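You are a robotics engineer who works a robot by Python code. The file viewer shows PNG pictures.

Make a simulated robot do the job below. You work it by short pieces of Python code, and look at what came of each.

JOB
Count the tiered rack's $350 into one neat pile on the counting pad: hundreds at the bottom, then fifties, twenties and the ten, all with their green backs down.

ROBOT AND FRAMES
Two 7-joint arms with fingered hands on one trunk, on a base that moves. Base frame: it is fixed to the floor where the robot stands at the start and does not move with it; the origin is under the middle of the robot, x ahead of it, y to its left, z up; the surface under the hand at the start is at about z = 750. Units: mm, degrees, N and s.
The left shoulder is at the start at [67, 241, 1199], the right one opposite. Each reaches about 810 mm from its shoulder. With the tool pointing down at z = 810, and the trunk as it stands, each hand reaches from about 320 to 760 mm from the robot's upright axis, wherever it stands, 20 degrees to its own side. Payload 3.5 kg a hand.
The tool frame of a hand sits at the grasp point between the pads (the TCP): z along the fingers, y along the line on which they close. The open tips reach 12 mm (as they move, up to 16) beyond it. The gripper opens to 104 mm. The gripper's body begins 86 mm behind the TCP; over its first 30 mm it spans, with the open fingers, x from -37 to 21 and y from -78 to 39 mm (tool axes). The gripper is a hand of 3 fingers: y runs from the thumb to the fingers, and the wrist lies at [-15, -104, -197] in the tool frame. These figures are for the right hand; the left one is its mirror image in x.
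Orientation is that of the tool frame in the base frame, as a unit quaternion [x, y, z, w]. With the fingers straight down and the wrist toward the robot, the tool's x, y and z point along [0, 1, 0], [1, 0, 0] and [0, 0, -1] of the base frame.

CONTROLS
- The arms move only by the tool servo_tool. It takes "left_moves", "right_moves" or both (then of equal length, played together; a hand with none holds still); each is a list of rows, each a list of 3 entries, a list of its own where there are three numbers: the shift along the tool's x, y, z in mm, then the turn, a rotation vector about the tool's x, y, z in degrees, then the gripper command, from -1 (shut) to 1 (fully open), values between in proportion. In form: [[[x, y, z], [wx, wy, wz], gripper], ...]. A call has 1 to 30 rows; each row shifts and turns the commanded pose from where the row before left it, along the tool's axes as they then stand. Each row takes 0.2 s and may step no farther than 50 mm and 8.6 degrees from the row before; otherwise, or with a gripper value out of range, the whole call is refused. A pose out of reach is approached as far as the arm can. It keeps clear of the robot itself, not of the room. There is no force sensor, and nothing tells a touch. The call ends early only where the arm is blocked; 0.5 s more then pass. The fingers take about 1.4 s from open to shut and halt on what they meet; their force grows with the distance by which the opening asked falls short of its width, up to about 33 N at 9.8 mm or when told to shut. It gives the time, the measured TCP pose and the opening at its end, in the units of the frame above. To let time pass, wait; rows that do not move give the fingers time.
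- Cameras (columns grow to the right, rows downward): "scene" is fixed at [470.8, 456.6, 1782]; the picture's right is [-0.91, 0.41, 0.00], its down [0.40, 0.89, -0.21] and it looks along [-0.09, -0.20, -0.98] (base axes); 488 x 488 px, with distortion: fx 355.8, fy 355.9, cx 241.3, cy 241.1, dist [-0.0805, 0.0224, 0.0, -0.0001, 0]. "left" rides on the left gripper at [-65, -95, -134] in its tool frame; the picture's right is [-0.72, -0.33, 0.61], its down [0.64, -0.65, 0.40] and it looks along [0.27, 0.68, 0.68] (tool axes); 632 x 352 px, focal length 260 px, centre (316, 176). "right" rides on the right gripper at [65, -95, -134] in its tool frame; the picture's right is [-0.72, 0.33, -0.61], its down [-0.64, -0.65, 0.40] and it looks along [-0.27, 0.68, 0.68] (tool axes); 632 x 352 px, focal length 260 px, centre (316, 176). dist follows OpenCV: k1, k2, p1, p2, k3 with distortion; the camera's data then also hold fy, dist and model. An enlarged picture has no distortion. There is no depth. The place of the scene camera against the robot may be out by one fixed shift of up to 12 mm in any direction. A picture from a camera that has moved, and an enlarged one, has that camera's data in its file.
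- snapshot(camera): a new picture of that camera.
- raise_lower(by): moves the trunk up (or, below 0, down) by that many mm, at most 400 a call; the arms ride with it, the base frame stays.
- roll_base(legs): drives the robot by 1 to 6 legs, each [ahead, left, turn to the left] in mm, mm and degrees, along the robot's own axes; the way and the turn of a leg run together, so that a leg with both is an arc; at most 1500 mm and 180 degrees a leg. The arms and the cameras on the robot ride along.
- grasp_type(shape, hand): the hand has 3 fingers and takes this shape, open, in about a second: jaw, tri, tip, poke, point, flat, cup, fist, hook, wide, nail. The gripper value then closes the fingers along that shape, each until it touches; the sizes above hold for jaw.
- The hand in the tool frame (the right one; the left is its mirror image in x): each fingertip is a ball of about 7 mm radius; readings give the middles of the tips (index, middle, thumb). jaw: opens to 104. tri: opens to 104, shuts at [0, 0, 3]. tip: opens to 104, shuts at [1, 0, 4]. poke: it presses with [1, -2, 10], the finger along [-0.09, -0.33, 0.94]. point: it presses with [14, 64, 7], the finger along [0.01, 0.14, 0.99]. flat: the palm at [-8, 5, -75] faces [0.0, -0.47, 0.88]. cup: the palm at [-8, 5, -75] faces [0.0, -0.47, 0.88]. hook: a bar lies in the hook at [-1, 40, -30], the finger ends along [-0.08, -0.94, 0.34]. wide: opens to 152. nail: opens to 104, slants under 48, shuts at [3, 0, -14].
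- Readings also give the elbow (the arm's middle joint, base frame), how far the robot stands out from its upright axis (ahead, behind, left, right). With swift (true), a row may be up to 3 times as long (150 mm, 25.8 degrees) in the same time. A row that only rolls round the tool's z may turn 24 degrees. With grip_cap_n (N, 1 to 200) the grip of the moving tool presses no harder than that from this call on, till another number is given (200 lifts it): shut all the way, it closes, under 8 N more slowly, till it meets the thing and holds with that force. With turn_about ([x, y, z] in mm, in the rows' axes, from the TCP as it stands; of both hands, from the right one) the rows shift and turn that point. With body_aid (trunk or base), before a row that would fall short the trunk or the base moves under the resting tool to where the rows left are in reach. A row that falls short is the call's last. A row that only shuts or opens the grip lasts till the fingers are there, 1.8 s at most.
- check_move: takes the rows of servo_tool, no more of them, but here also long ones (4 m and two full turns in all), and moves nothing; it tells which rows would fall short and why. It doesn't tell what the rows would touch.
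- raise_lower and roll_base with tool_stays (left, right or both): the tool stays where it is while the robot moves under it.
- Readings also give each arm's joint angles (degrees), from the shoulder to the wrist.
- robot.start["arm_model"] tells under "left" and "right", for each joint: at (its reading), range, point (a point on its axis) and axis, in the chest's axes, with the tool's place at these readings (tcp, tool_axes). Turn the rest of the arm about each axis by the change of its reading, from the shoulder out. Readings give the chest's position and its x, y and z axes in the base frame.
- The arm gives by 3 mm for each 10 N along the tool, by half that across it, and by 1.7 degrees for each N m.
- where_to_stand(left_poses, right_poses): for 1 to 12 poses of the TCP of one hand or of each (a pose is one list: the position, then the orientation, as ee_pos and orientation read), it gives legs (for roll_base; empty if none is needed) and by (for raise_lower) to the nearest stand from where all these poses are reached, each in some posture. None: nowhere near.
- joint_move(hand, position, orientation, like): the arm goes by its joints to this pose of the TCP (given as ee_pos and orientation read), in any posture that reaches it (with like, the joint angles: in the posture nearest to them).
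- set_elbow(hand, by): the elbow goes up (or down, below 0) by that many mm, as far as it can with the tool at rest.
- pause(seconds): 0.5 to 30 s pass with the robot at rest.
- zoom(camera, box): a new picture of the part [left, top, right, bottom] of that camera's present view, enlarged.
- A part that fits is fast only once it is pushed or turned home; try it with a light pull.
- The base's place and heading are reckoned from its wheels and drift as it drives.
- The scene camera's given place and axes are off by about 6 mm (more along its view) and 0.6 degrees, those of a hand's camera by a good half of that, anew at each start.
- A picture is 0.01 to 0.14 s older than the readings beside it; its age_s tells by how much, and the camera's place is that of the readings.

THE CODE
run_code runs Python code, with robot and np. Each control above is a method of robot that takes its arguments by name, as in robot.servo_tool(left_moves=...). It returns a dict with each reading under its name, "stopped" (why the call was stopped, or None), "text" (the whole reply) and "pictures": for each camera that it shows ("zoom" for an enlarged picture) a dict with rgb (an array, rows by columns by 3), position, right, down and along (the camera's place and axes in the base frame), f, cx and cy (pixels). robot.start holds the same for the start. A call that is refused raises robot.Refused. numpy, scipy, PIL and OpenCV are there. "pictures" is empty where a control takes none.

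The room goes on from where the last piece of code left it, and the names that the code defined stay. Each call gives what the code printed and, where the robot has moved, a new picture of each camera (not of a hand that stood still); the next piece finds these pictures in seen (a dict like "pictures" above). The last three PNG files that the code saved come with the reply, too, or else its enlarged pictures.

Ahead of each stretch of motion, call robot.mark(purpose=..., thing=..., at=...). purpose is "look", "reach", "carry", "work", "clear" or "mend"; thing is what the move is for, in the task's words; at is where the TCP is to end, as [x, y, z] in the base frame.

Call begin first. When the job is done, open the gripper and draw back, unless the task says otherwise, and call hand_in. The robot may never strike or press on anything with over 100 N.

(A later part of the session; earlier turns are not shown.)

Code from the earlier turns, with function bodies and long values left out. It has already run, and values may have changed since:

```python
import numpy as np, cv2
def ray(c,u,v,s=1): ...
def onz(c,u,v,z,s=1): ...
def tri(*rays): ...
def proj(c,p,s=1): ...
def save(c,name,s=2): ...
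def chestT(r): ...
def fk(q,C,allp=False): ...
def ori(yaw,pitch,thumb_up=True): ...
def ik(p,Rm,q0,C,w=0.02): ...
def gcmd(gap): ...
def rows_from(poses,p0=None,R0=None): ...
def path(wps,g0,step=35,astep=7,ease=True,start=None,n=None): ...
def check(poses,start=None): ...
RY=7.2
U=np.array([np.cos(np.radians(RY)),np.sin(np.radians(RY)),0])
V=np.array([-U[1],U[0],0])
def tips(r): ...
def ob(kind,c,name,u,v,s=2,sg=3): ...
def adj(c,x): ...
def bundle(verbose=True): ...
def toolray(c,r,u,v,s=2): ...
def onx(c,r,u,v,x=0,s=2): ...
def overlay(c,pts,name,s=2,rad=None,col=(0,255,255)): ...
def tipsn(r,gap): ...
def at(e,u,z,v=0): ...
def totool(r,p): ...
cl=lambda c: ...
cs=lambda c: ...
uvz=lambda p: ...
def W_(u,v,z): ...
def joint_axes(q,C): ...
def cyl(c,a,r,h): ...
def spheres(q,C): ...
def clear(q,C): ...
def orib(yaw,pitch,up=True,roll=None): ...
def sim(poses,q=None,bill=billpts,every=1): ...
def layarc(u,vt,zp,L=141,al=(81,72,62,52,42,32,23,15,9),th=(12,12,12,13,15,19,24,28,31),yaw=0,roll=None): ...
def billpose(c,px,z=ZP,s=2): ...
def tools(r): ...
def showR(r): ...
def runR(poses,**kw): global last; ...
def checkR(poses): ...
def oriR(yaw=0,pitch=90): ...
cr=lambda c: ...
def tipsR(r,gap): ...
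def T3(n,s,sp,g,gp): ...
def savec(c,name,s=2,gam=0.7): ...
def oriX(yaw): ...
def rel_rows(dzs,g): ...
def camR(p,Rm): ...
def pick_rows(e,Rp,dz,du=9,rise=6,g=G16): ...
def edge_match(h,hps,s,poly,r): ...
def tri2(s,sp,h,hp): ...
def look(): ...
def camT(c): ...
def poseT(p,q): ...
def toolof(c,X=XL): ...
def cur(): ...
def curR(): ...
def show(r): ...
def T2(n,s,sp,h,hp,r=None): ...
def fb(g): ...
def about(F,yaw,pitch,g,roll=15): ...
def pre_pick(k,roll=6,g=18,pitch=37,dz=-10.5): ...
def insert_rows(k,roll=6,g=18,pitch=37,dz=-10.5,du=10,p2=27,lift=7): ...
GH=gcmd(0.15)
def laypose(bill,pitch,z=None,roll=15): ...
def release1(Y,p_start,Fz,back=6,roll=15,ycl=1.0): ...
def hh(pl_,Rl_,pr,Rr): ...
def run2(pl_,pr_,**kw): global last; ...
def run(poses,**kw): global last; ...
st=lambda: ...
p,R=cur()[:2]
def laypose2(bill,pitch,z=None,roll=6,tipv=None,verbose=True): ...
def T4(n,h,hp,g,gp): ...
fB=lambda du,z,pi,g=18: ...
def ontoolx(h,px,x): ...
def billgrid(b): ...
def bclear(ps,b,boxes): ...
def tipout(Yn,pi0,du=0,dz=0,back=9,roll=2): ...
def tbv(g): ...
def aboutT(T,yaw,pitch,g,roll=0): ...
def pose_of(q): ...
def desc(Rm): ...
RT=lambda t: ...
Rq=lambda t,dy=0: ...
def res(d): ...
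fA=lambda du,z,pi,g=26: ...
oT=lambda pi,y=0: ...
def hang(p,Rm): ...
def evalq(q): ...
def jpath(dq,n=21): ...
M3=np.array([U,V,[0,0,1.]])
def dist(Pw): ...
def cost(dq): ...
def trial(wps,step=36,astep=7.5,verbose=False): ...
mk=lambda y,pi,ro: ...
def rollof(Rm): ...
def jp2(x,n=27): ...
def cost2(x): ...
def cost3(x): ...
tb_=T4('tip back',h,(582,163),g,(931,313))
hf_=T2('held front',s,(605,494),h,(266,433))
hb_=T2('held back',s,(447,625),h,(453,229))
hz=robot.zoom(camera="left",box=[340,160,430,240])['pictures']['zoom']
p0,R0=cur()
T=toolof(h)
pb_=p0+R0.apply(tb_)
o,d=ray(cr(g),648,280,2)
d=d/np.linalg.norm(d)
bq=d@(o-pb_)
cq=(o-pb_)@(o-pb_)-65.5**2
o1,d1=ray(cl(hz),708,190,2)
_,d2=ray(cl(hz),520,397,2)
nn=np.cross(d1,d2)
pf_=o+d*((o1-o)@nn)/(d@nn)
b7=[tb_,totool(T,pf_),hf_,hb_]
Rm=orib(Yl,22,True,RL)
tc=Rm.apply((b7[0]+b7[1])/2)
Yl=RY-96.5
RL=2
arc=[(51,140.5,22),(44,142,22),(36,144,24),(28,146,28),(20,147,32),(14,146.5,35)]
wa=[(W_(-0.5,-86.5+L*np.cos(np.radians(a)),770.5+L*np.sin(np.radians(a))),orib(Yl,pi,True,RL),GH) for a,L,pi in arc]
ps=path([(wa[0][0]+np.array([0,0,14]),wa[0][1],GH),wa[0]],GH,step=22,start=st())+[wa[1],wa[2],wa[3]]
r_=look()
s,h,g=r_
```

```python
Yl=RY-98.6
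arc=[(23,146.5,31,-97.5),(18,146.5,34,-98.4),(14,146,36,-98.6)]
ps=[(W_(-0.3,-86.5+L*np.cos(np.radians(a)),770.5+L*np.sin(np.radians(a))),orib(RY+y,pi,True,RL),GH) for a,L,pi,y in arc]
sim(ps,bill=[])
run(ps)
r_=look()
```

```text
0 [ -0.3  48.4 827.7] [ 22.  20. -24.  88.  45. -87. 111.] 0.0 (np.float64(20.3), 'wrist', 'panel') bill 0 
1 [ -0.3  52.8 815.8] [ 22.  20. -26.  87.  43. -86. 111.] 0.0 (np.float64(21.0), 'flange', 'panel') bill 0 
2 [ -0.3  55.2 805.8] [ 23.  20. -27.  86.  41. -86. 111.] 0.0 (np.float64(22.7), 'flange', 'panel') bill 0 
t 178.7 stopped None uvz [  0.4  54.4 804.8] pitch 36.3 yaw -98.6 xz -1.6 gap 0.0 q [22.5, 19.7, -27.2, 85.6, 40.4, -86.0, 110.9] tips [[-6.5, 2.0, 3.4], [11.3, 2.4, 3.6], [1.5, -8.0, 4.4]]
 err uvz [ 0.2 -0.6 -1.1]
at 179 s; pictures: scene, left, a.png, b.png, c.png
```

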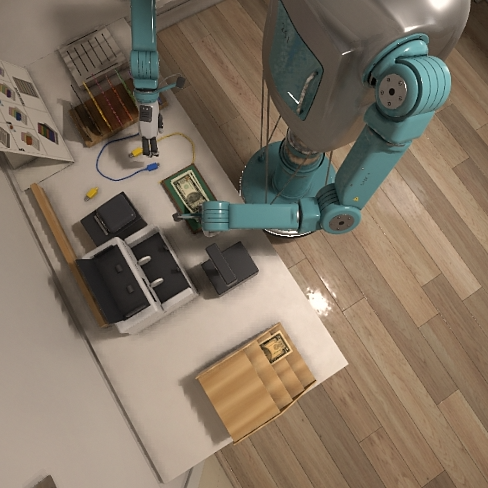

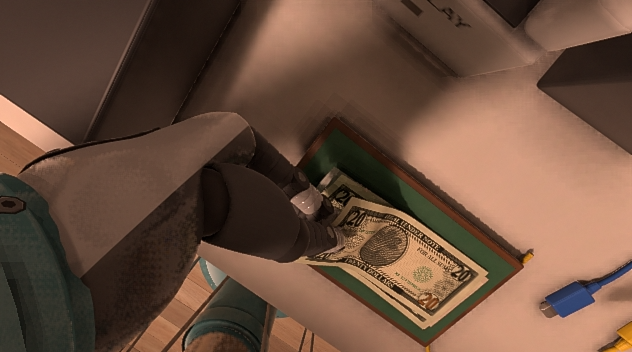

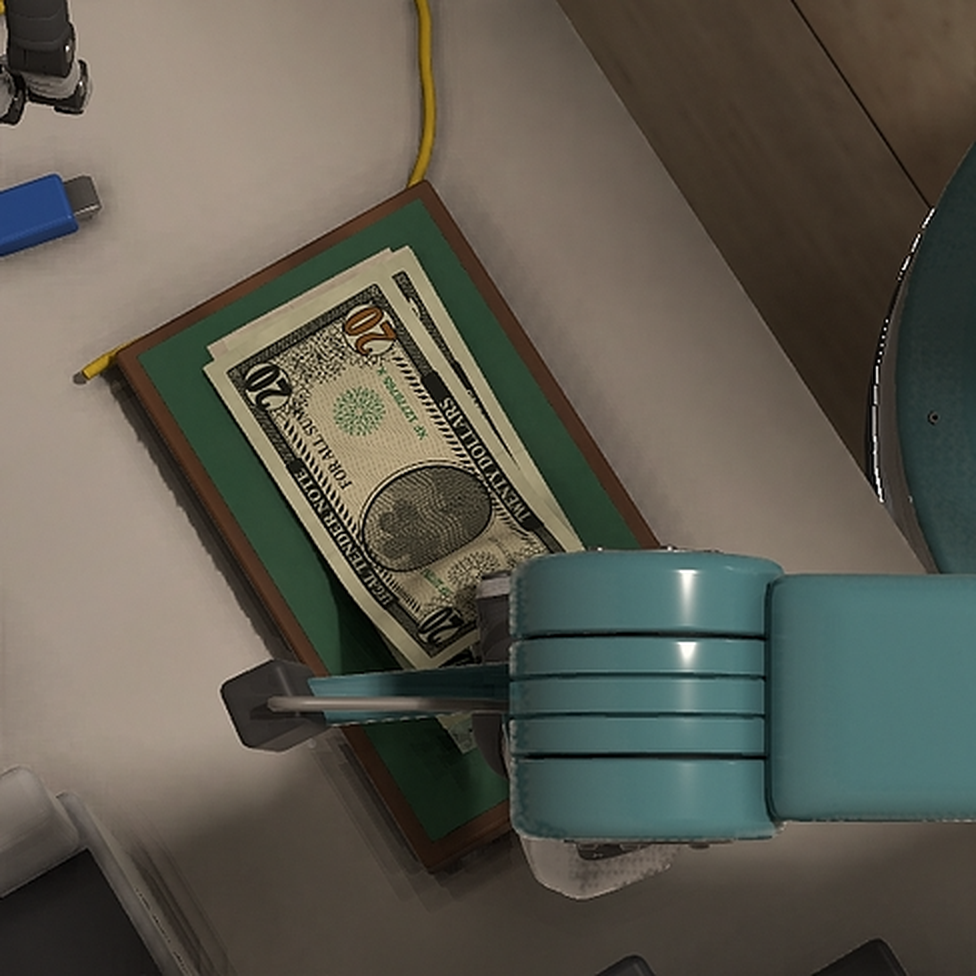

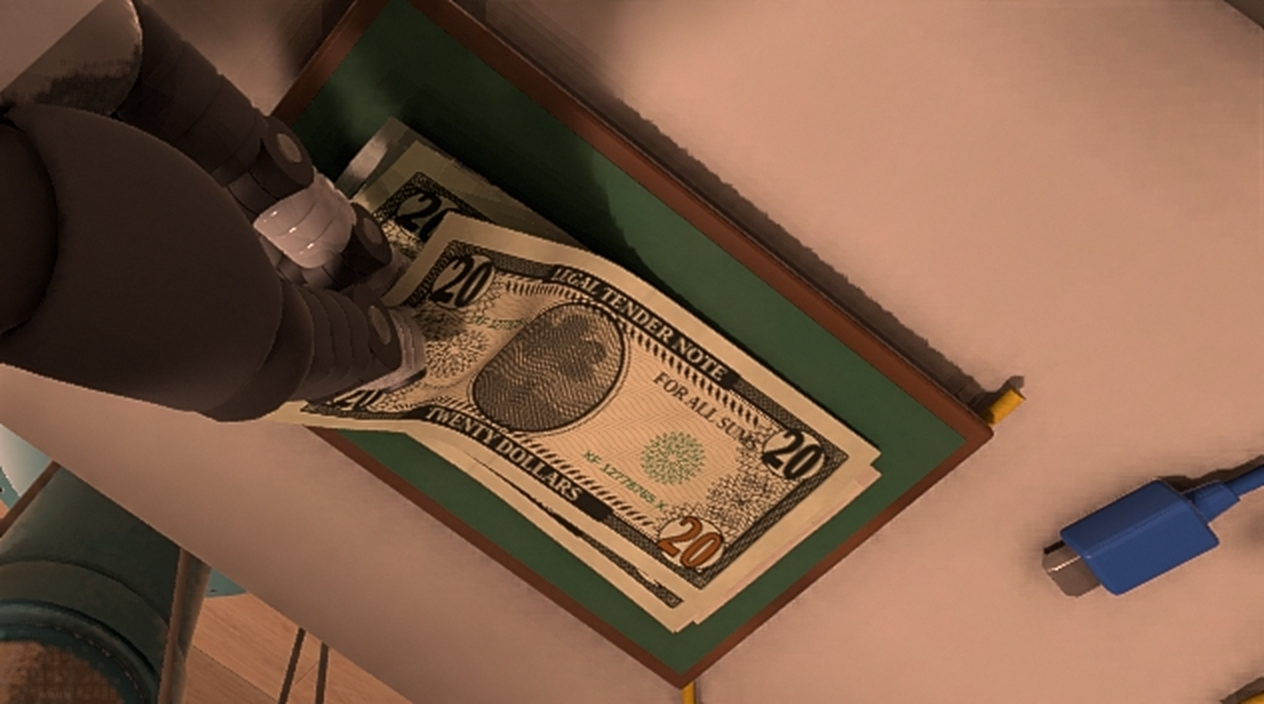

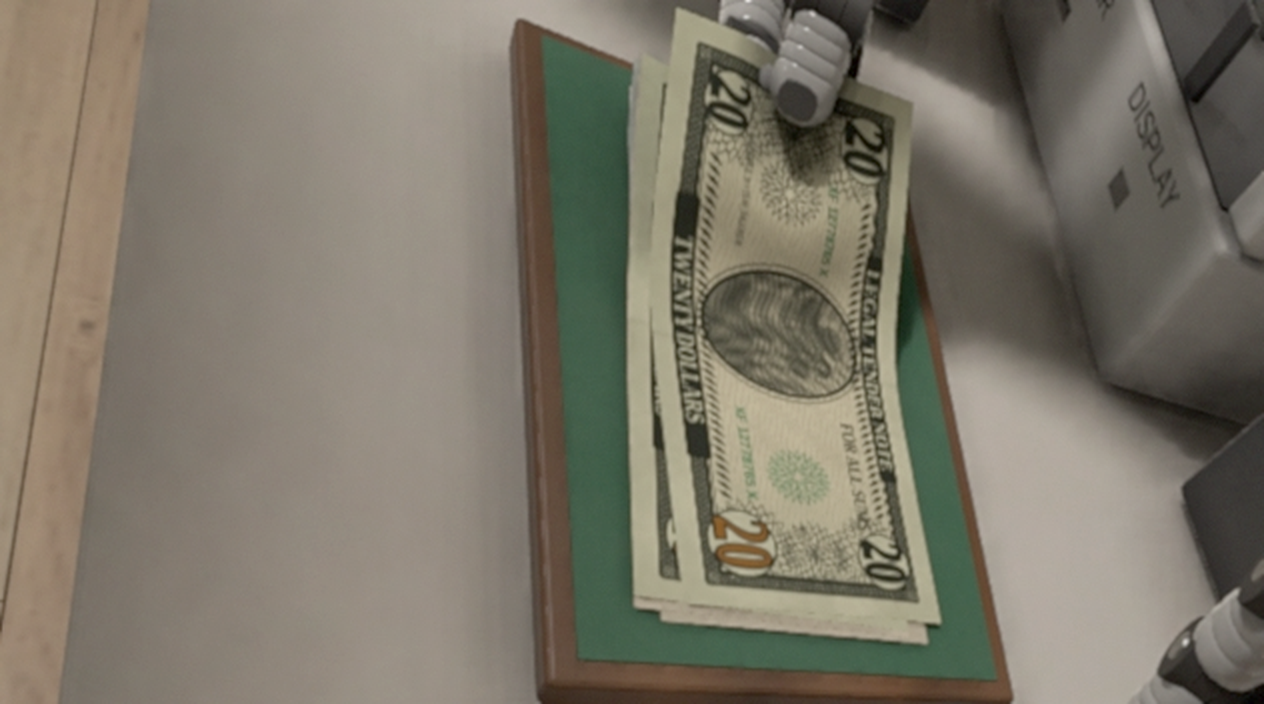

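```python
p0,R0=st()
Yl=RY-99.3
p1=p0-U*1.2;R1=R.from_euler('z',-0.7,degrees=True)*R0
robot.mark(purpose="clear",thing="second twenty",at=[float(x) for x in W_(-2,72,810)])
run([(p1,R1,GH),(p1,R1,GH),(p1,R1,gcmd(6))])
r_=look()
```

```text
t 180.2 stopped None uvz [ -1.4  56.  805.3] pitch 36.1 yaw -99.4 xz -1.6 gap 6.8 q [22.5, 19.8, -27.3, 85.4, 40.7, -86.0, 110.2] tips [[-5.6, 10.6, 3.9], [11.0, 10.1, 4.3], [-0.5, -10.5, 2.8]]
 err uvz [ 0.8 -0.5 -0.1]
at 180 s; pictures: scene, left, a.png, b.png, c.png
```

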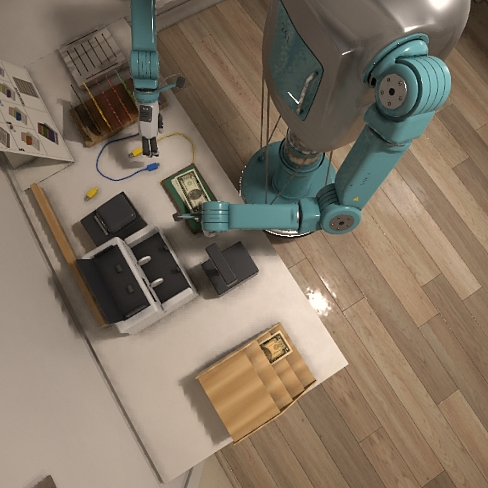

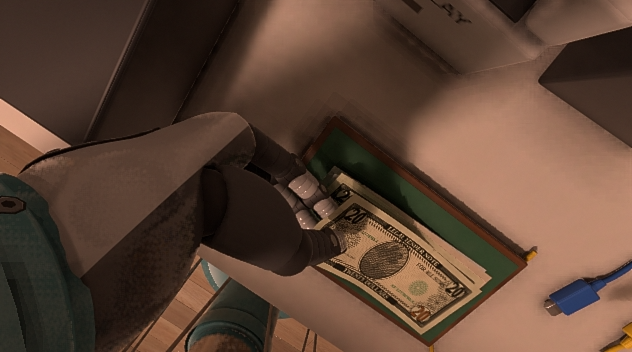

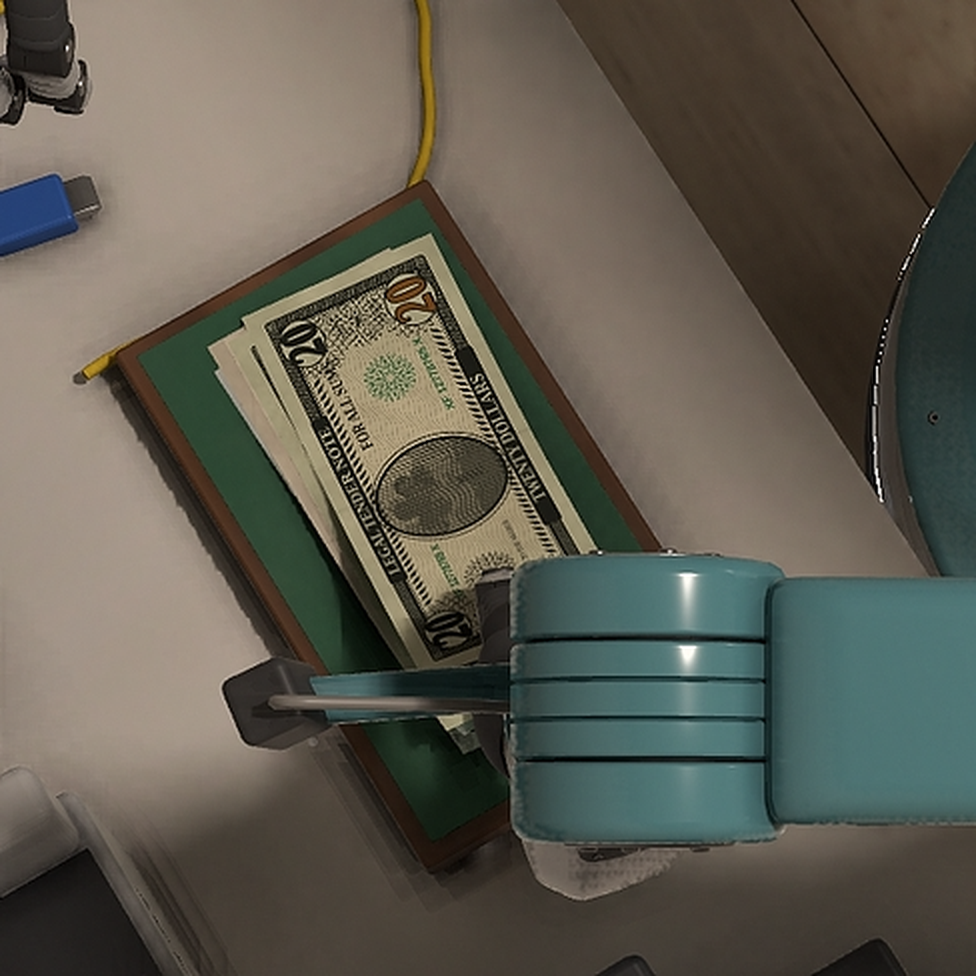

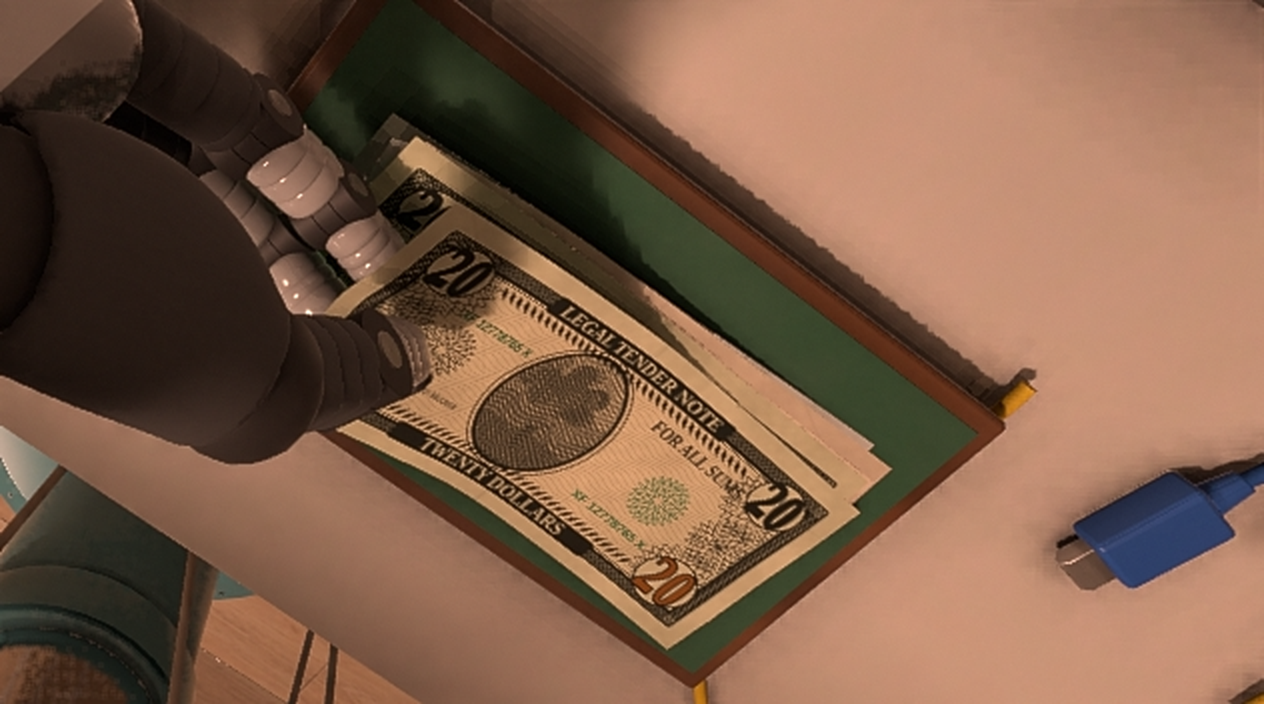

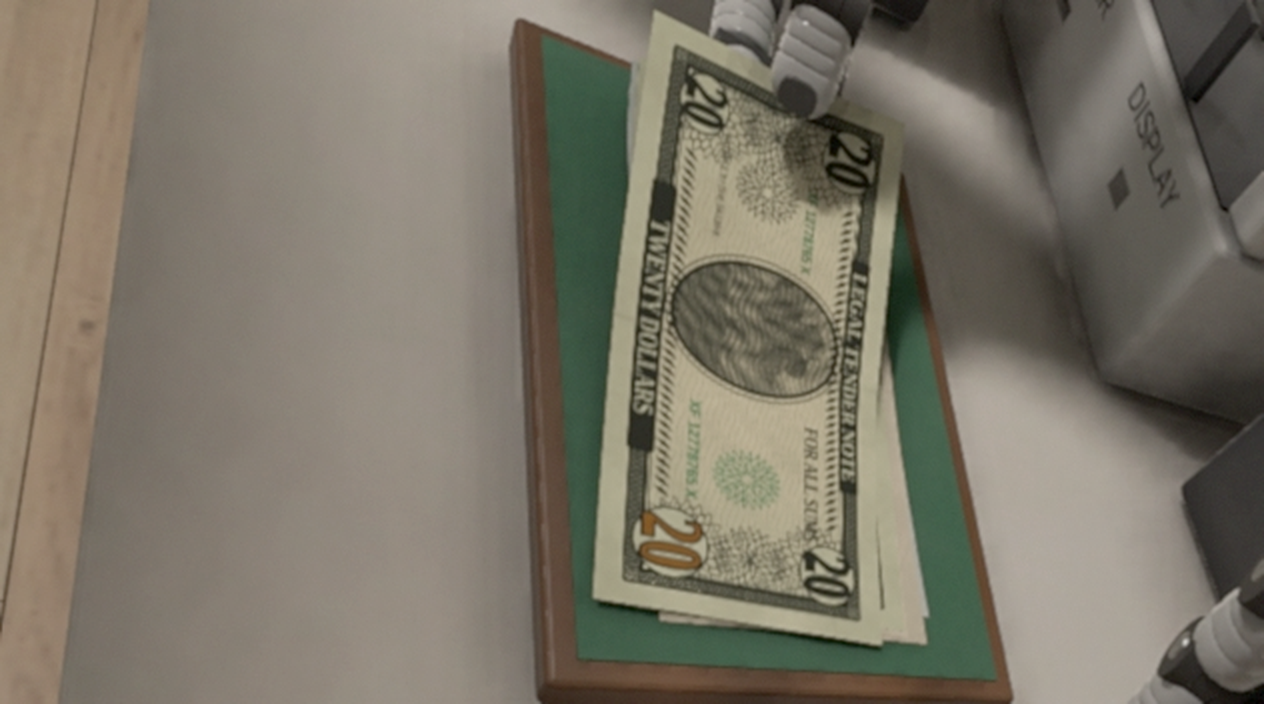

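```python
s,h,g=r_
T3('tip back',s,(242,319),g,(882,645));T3('tip front',s,(431,233),g,(593,598))
t=T4('held back',h,(451,206),g,(905,120))
for z in (802,805,808): 
    p=onz(cr(g),654,11,z,2);print(uvz(p),totool(toolof(h),p))
h2=robot.zoom(camera="left",box=[300,160,400,260])['pictures']['zoom'];save(h2,'b.png')
```

```text
tip back [ 18.1 -92.5 767.3] [0.0, 0.0]
tip front [-48.2 -86.2 767.2] [0.3, 0.3]
held back [ 28.7  55.3 809.6] [0.9, 0.9] tool [-28.7   0.9  -7. ]
[-34.4  64.8 802. ] [35.2  4.3 -1.9]
[-35.5  60.4 805. ] [35.4 -0.8 -0. ]
[-36.6  55.9 808. ] [35.6 -5.9  1.9]
at 180 s; pictures: b.png
```

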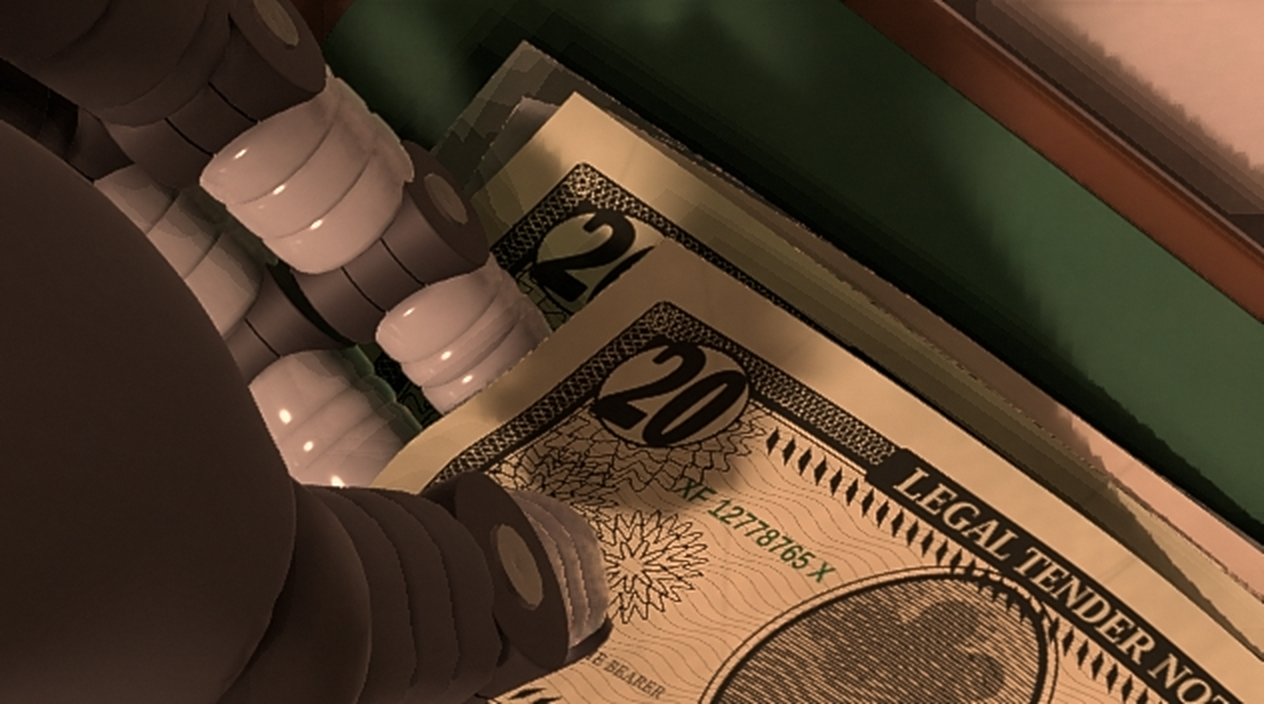

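```python
p0,R0=st()
robot.mark(purpose="mend",thing="second twenty",at=[float(x) for x in p0+V*5])
run([(p0,R0,GH)])
r_=look()
```

```text
t 181.4 stopped None uvz [ -1.4  56.  805.5] pitch 36.1 yaw -99.4 xz -1.6 gap 0.0 q [22.5, 19.8, -27.3, 85.4, 40.7, -86.0, 110.2] tips [[-7.8, 3.6, 4.5], [12.5, 2.4, 5.6], [1.3, -6.5, 4.5]]
 err uvz [ 0.5 -0.4 -0.5]
at 183 s; pictures: scene, left, a.png, b.png, c.png
```

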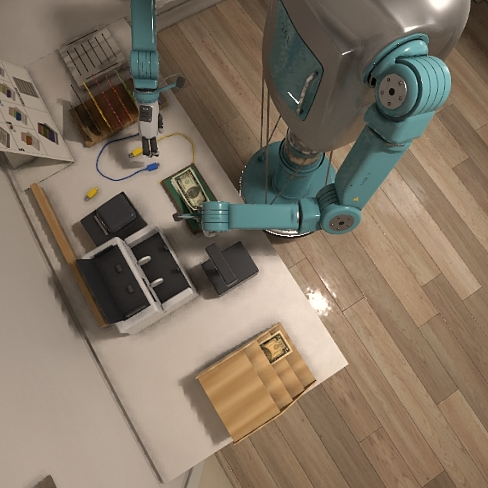

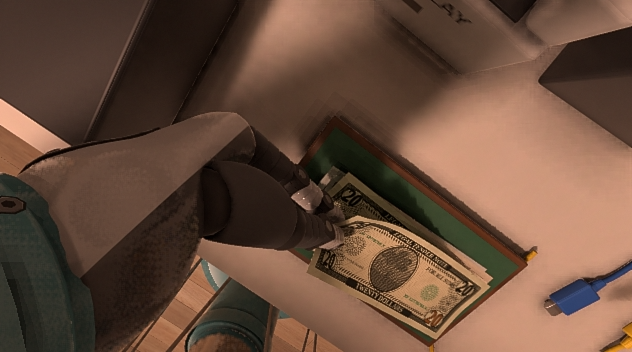

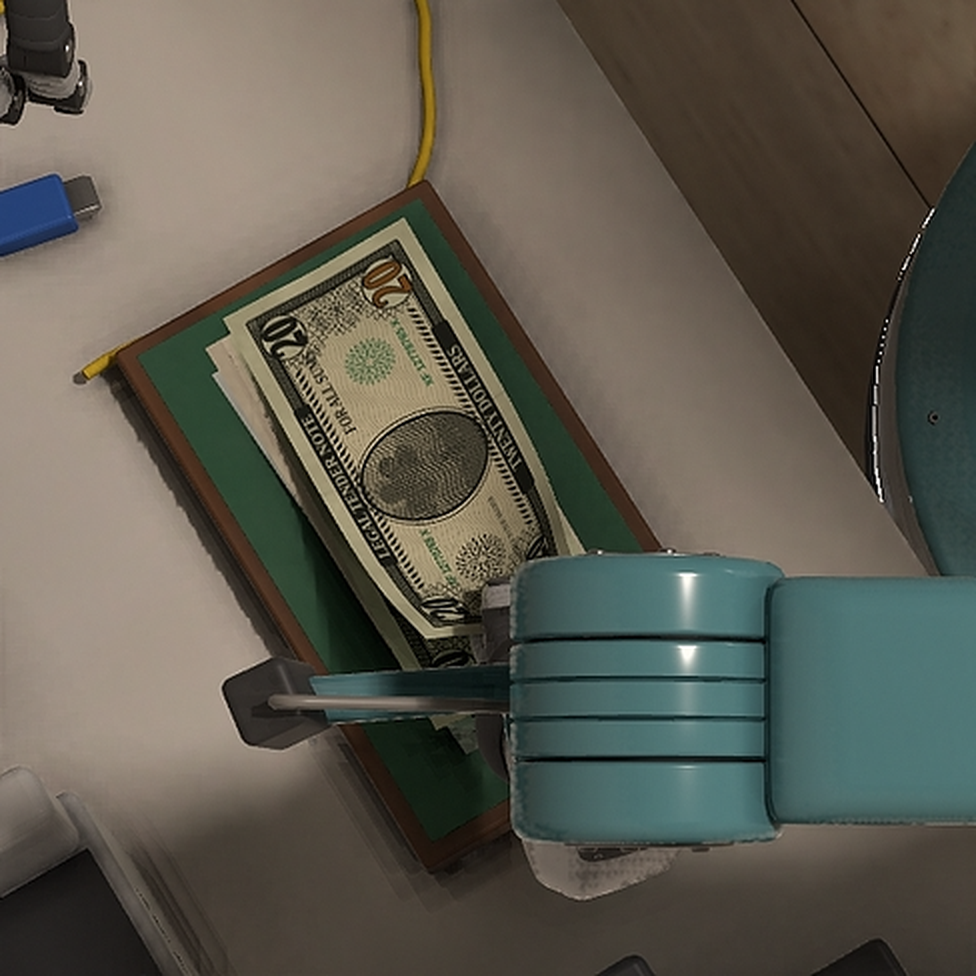

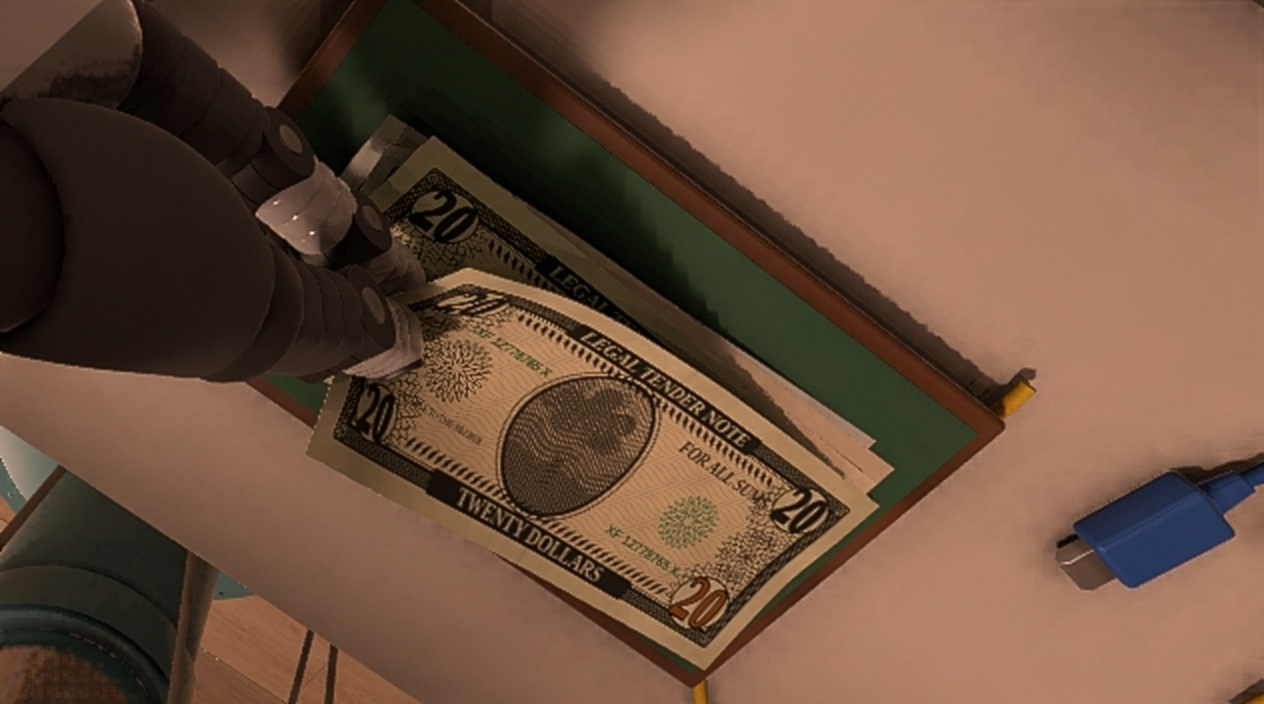

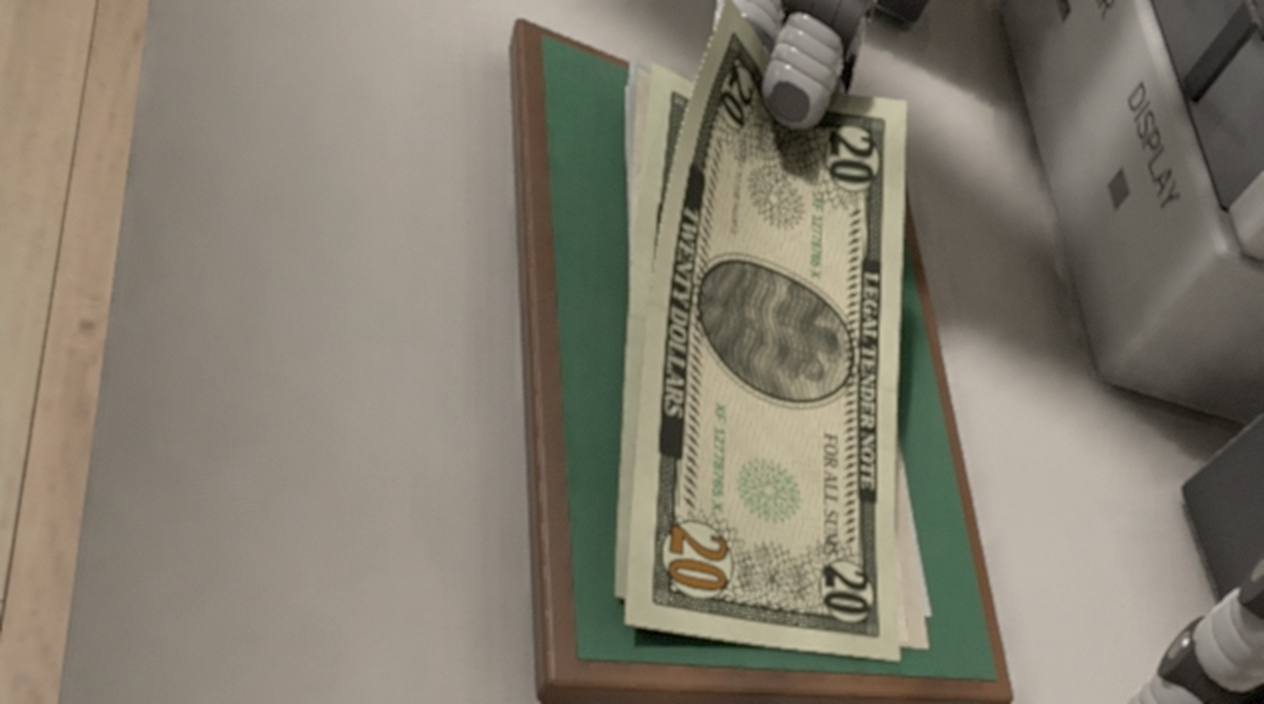

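```python
s,h,g=r_
T3('tip back',s,(224,319),g,(899,660));T3('tip front',s,(403,218),g,(625,625))
t=T4('held back',h,(467,268),g,(907,100))
print('1st twenty tip front',uvz(onz(cr(g),615,596,767.5,2)))
p=onz(cl(h),433,135,789,2);print('1st twenty held back',uvz(p))
s2=robot.zoom(camera="scene",box=[165,160,225,220])['pictures']['zoom'];save(s2,'a.png')
g2=robot.zoom(camera="right",box=[150,0,270,90])['pictures']['zoom'];savec(g2,'c.png')
h2=robot.zoom(camera="left",box=[300,150,420,250])['pictures']['zoom'];save(h2,'b.png')
```

```text
tip back [ 22.9 -96.  766.2] [0.0, 0.0]
tip front [-42.9 -93.9 770.3] [0.4, 0.4]
held back [ 23.3  48.4 820. ] [0.6, 0.6] tool [-25.  -12.2  -7. ]
1st twenty tip front [-44.2 -85.3 767.5]
1st twenty held back [ 33.1  63.3 789. ]
at 184 s; pictures: a.png, c.png, b.png
```

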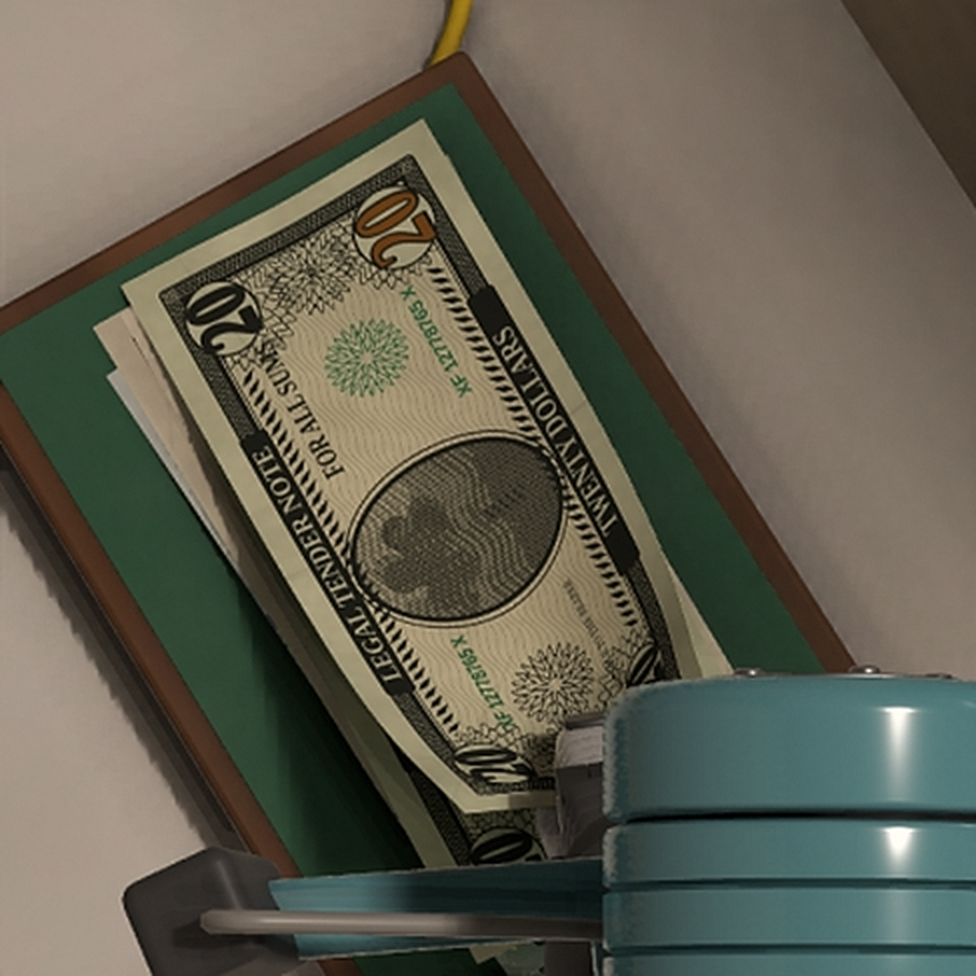

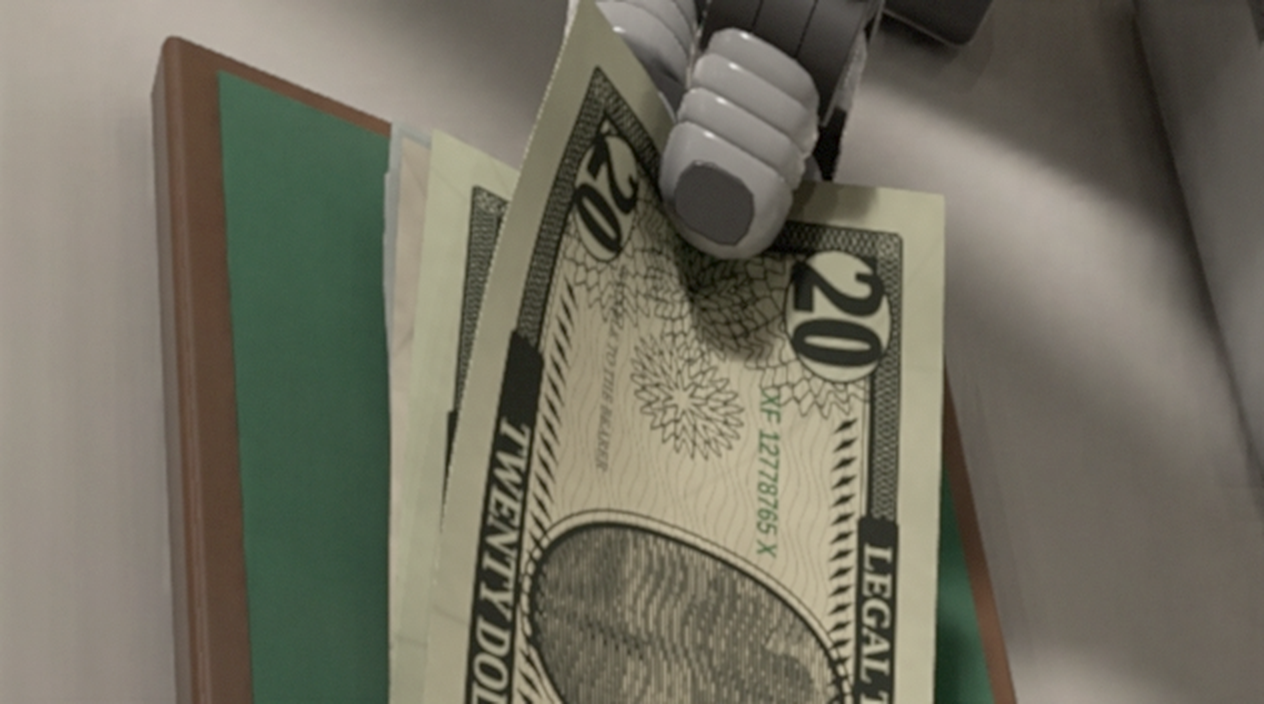

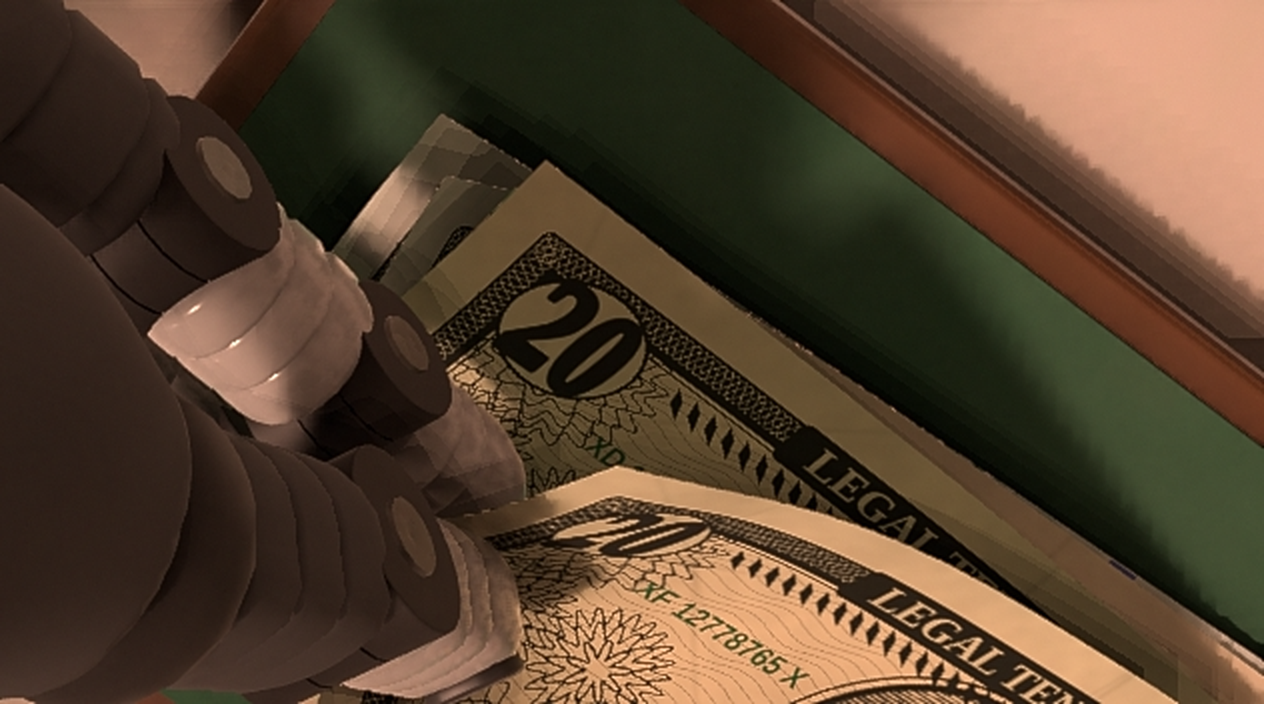

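```python
p0,R0=st()
Yl=RY-94.1
Rz=lambda a:R.from_euler('z',a,degrees=True)
run([(p0+V*2+np.array([0,0,1.5]),Rz(2.6)*R0,GH),(p0+V*4+np.array([0,0,3]),Rz(5.3)*R0,GH)])
r_=look()
```

```text
t 184.3 stopped None uvz [  0.2  58.9 807.2] pitch 36.2 yaw -94.2 xz -1.6 gap 0.0 q [20.5, 19.9, -25.7, 88.1, 39.1, -85.9, 115.1] tips [[-7.8, 3.6, 4.5], [11.3, 0.5, 5.1], [-0.2, -5.4, 4.7]]
 err uvz [ 0.4  1.3 -1.4]
at 185 s; pictures: scene, left, a.png, b.png, c.png
```

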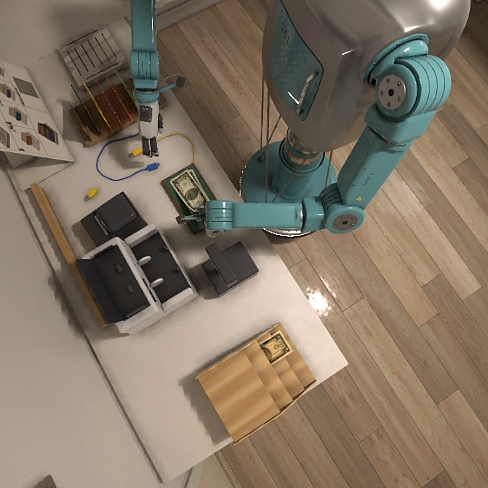

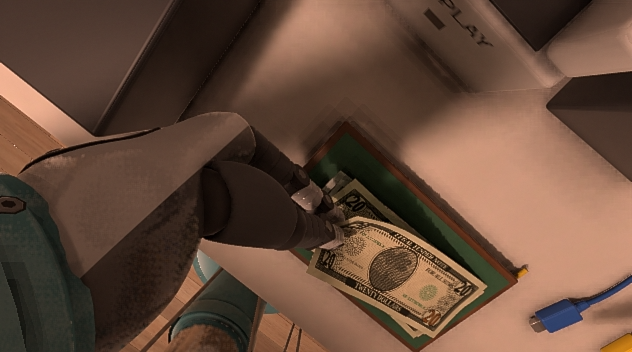

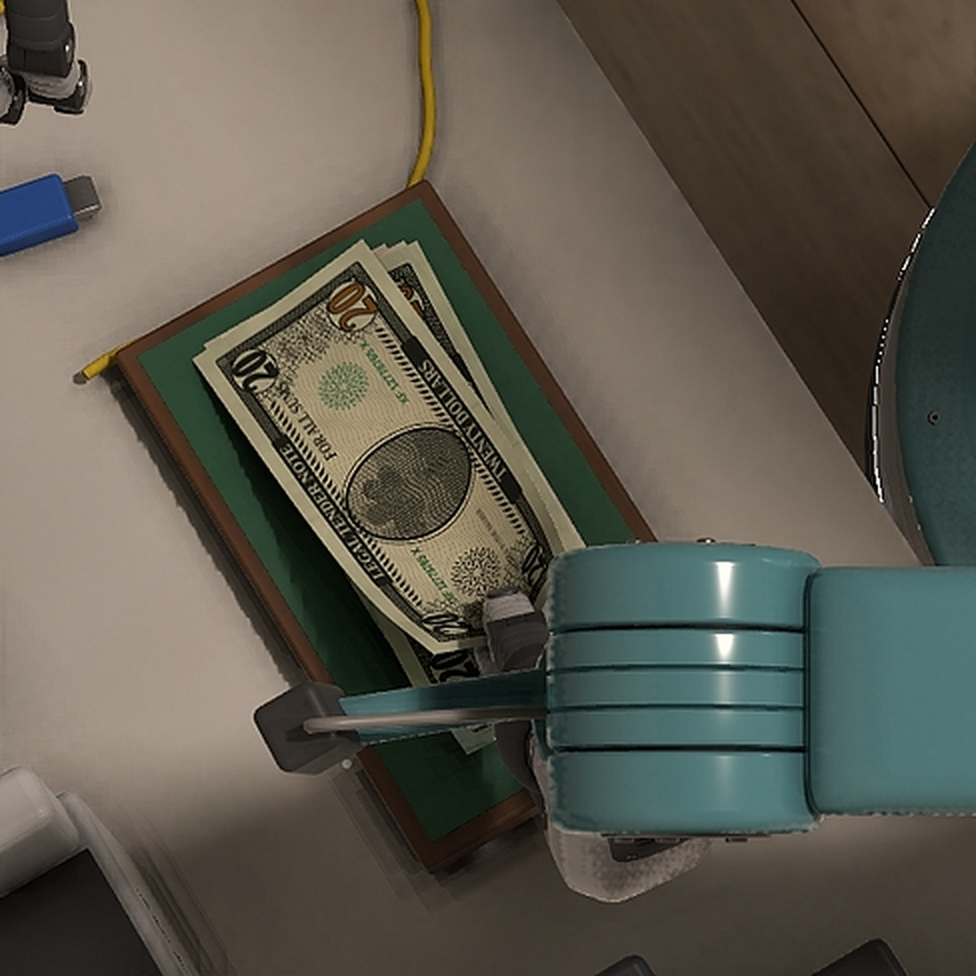

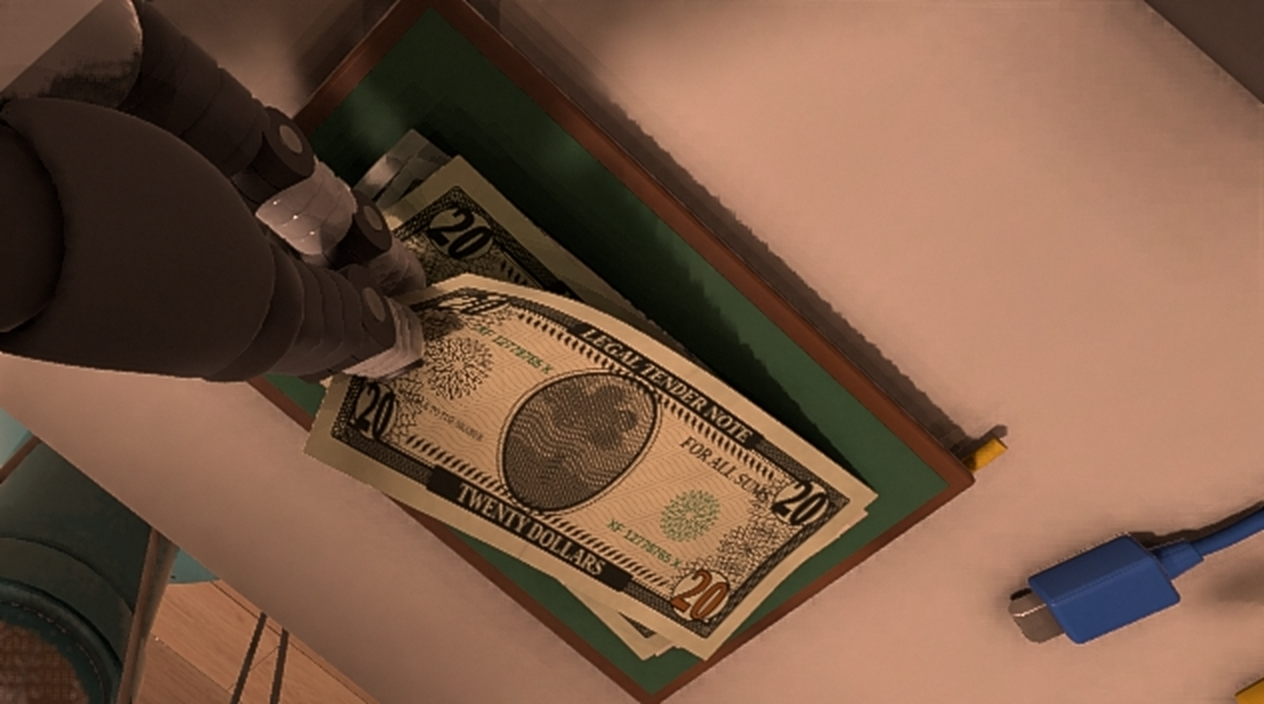

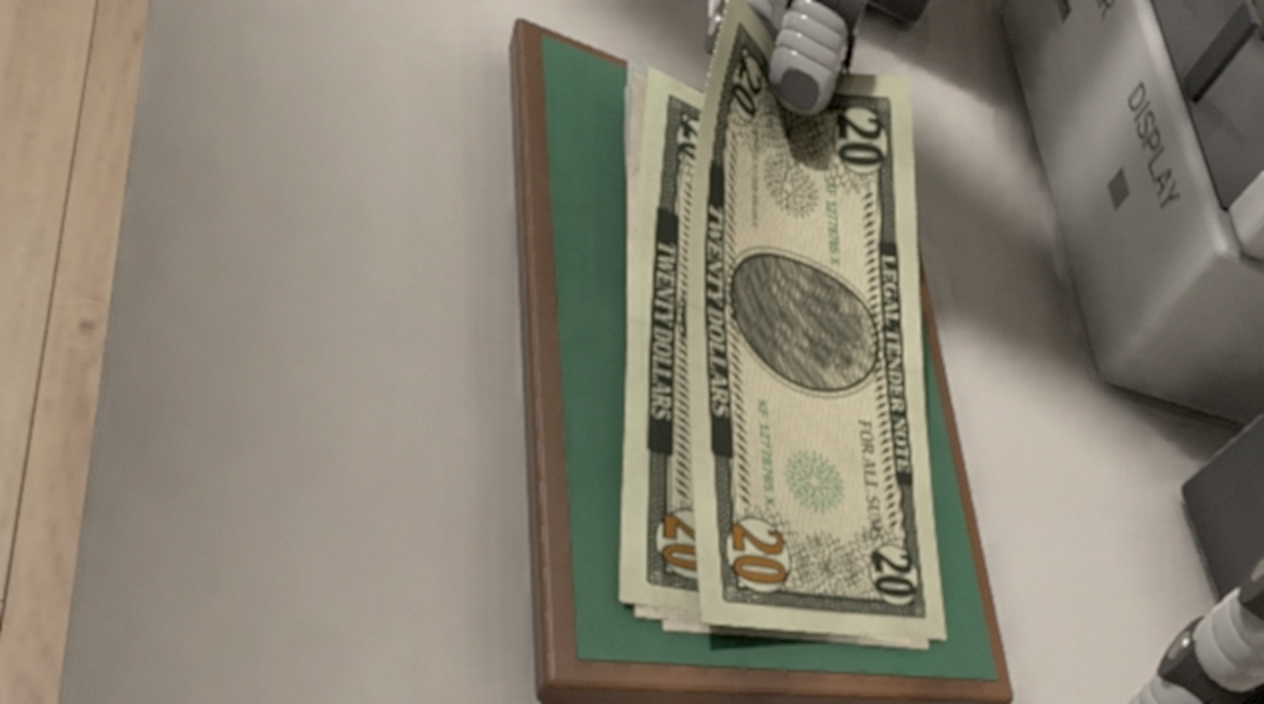

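```python
robot.mark(purpose="clear",thing="second twenty",at=[float(x) for x in W_(-2,72,810)])
p0,R0=st()
run([(p0,R0,gcmd(6))])
r_=look()
```

```text
t 186.2 stopped None uvz [  0.1  58.9 806.9] pitch 36.2 yaw -94.2 xz -1.6 gap 7.3 q [20.5, 19.9, -25.7, 88.1, 39.1, -85.9, 115.2] tips [[-6.6, 9.6, 4.0], [10.5, 9.9, 4.5], [-0.2, -11.0, 3.0]]
 err uvz [ 0.1  0.7 -0.9]
at 186 s; pictures: scene, left, a.png, b.png, c.png
```

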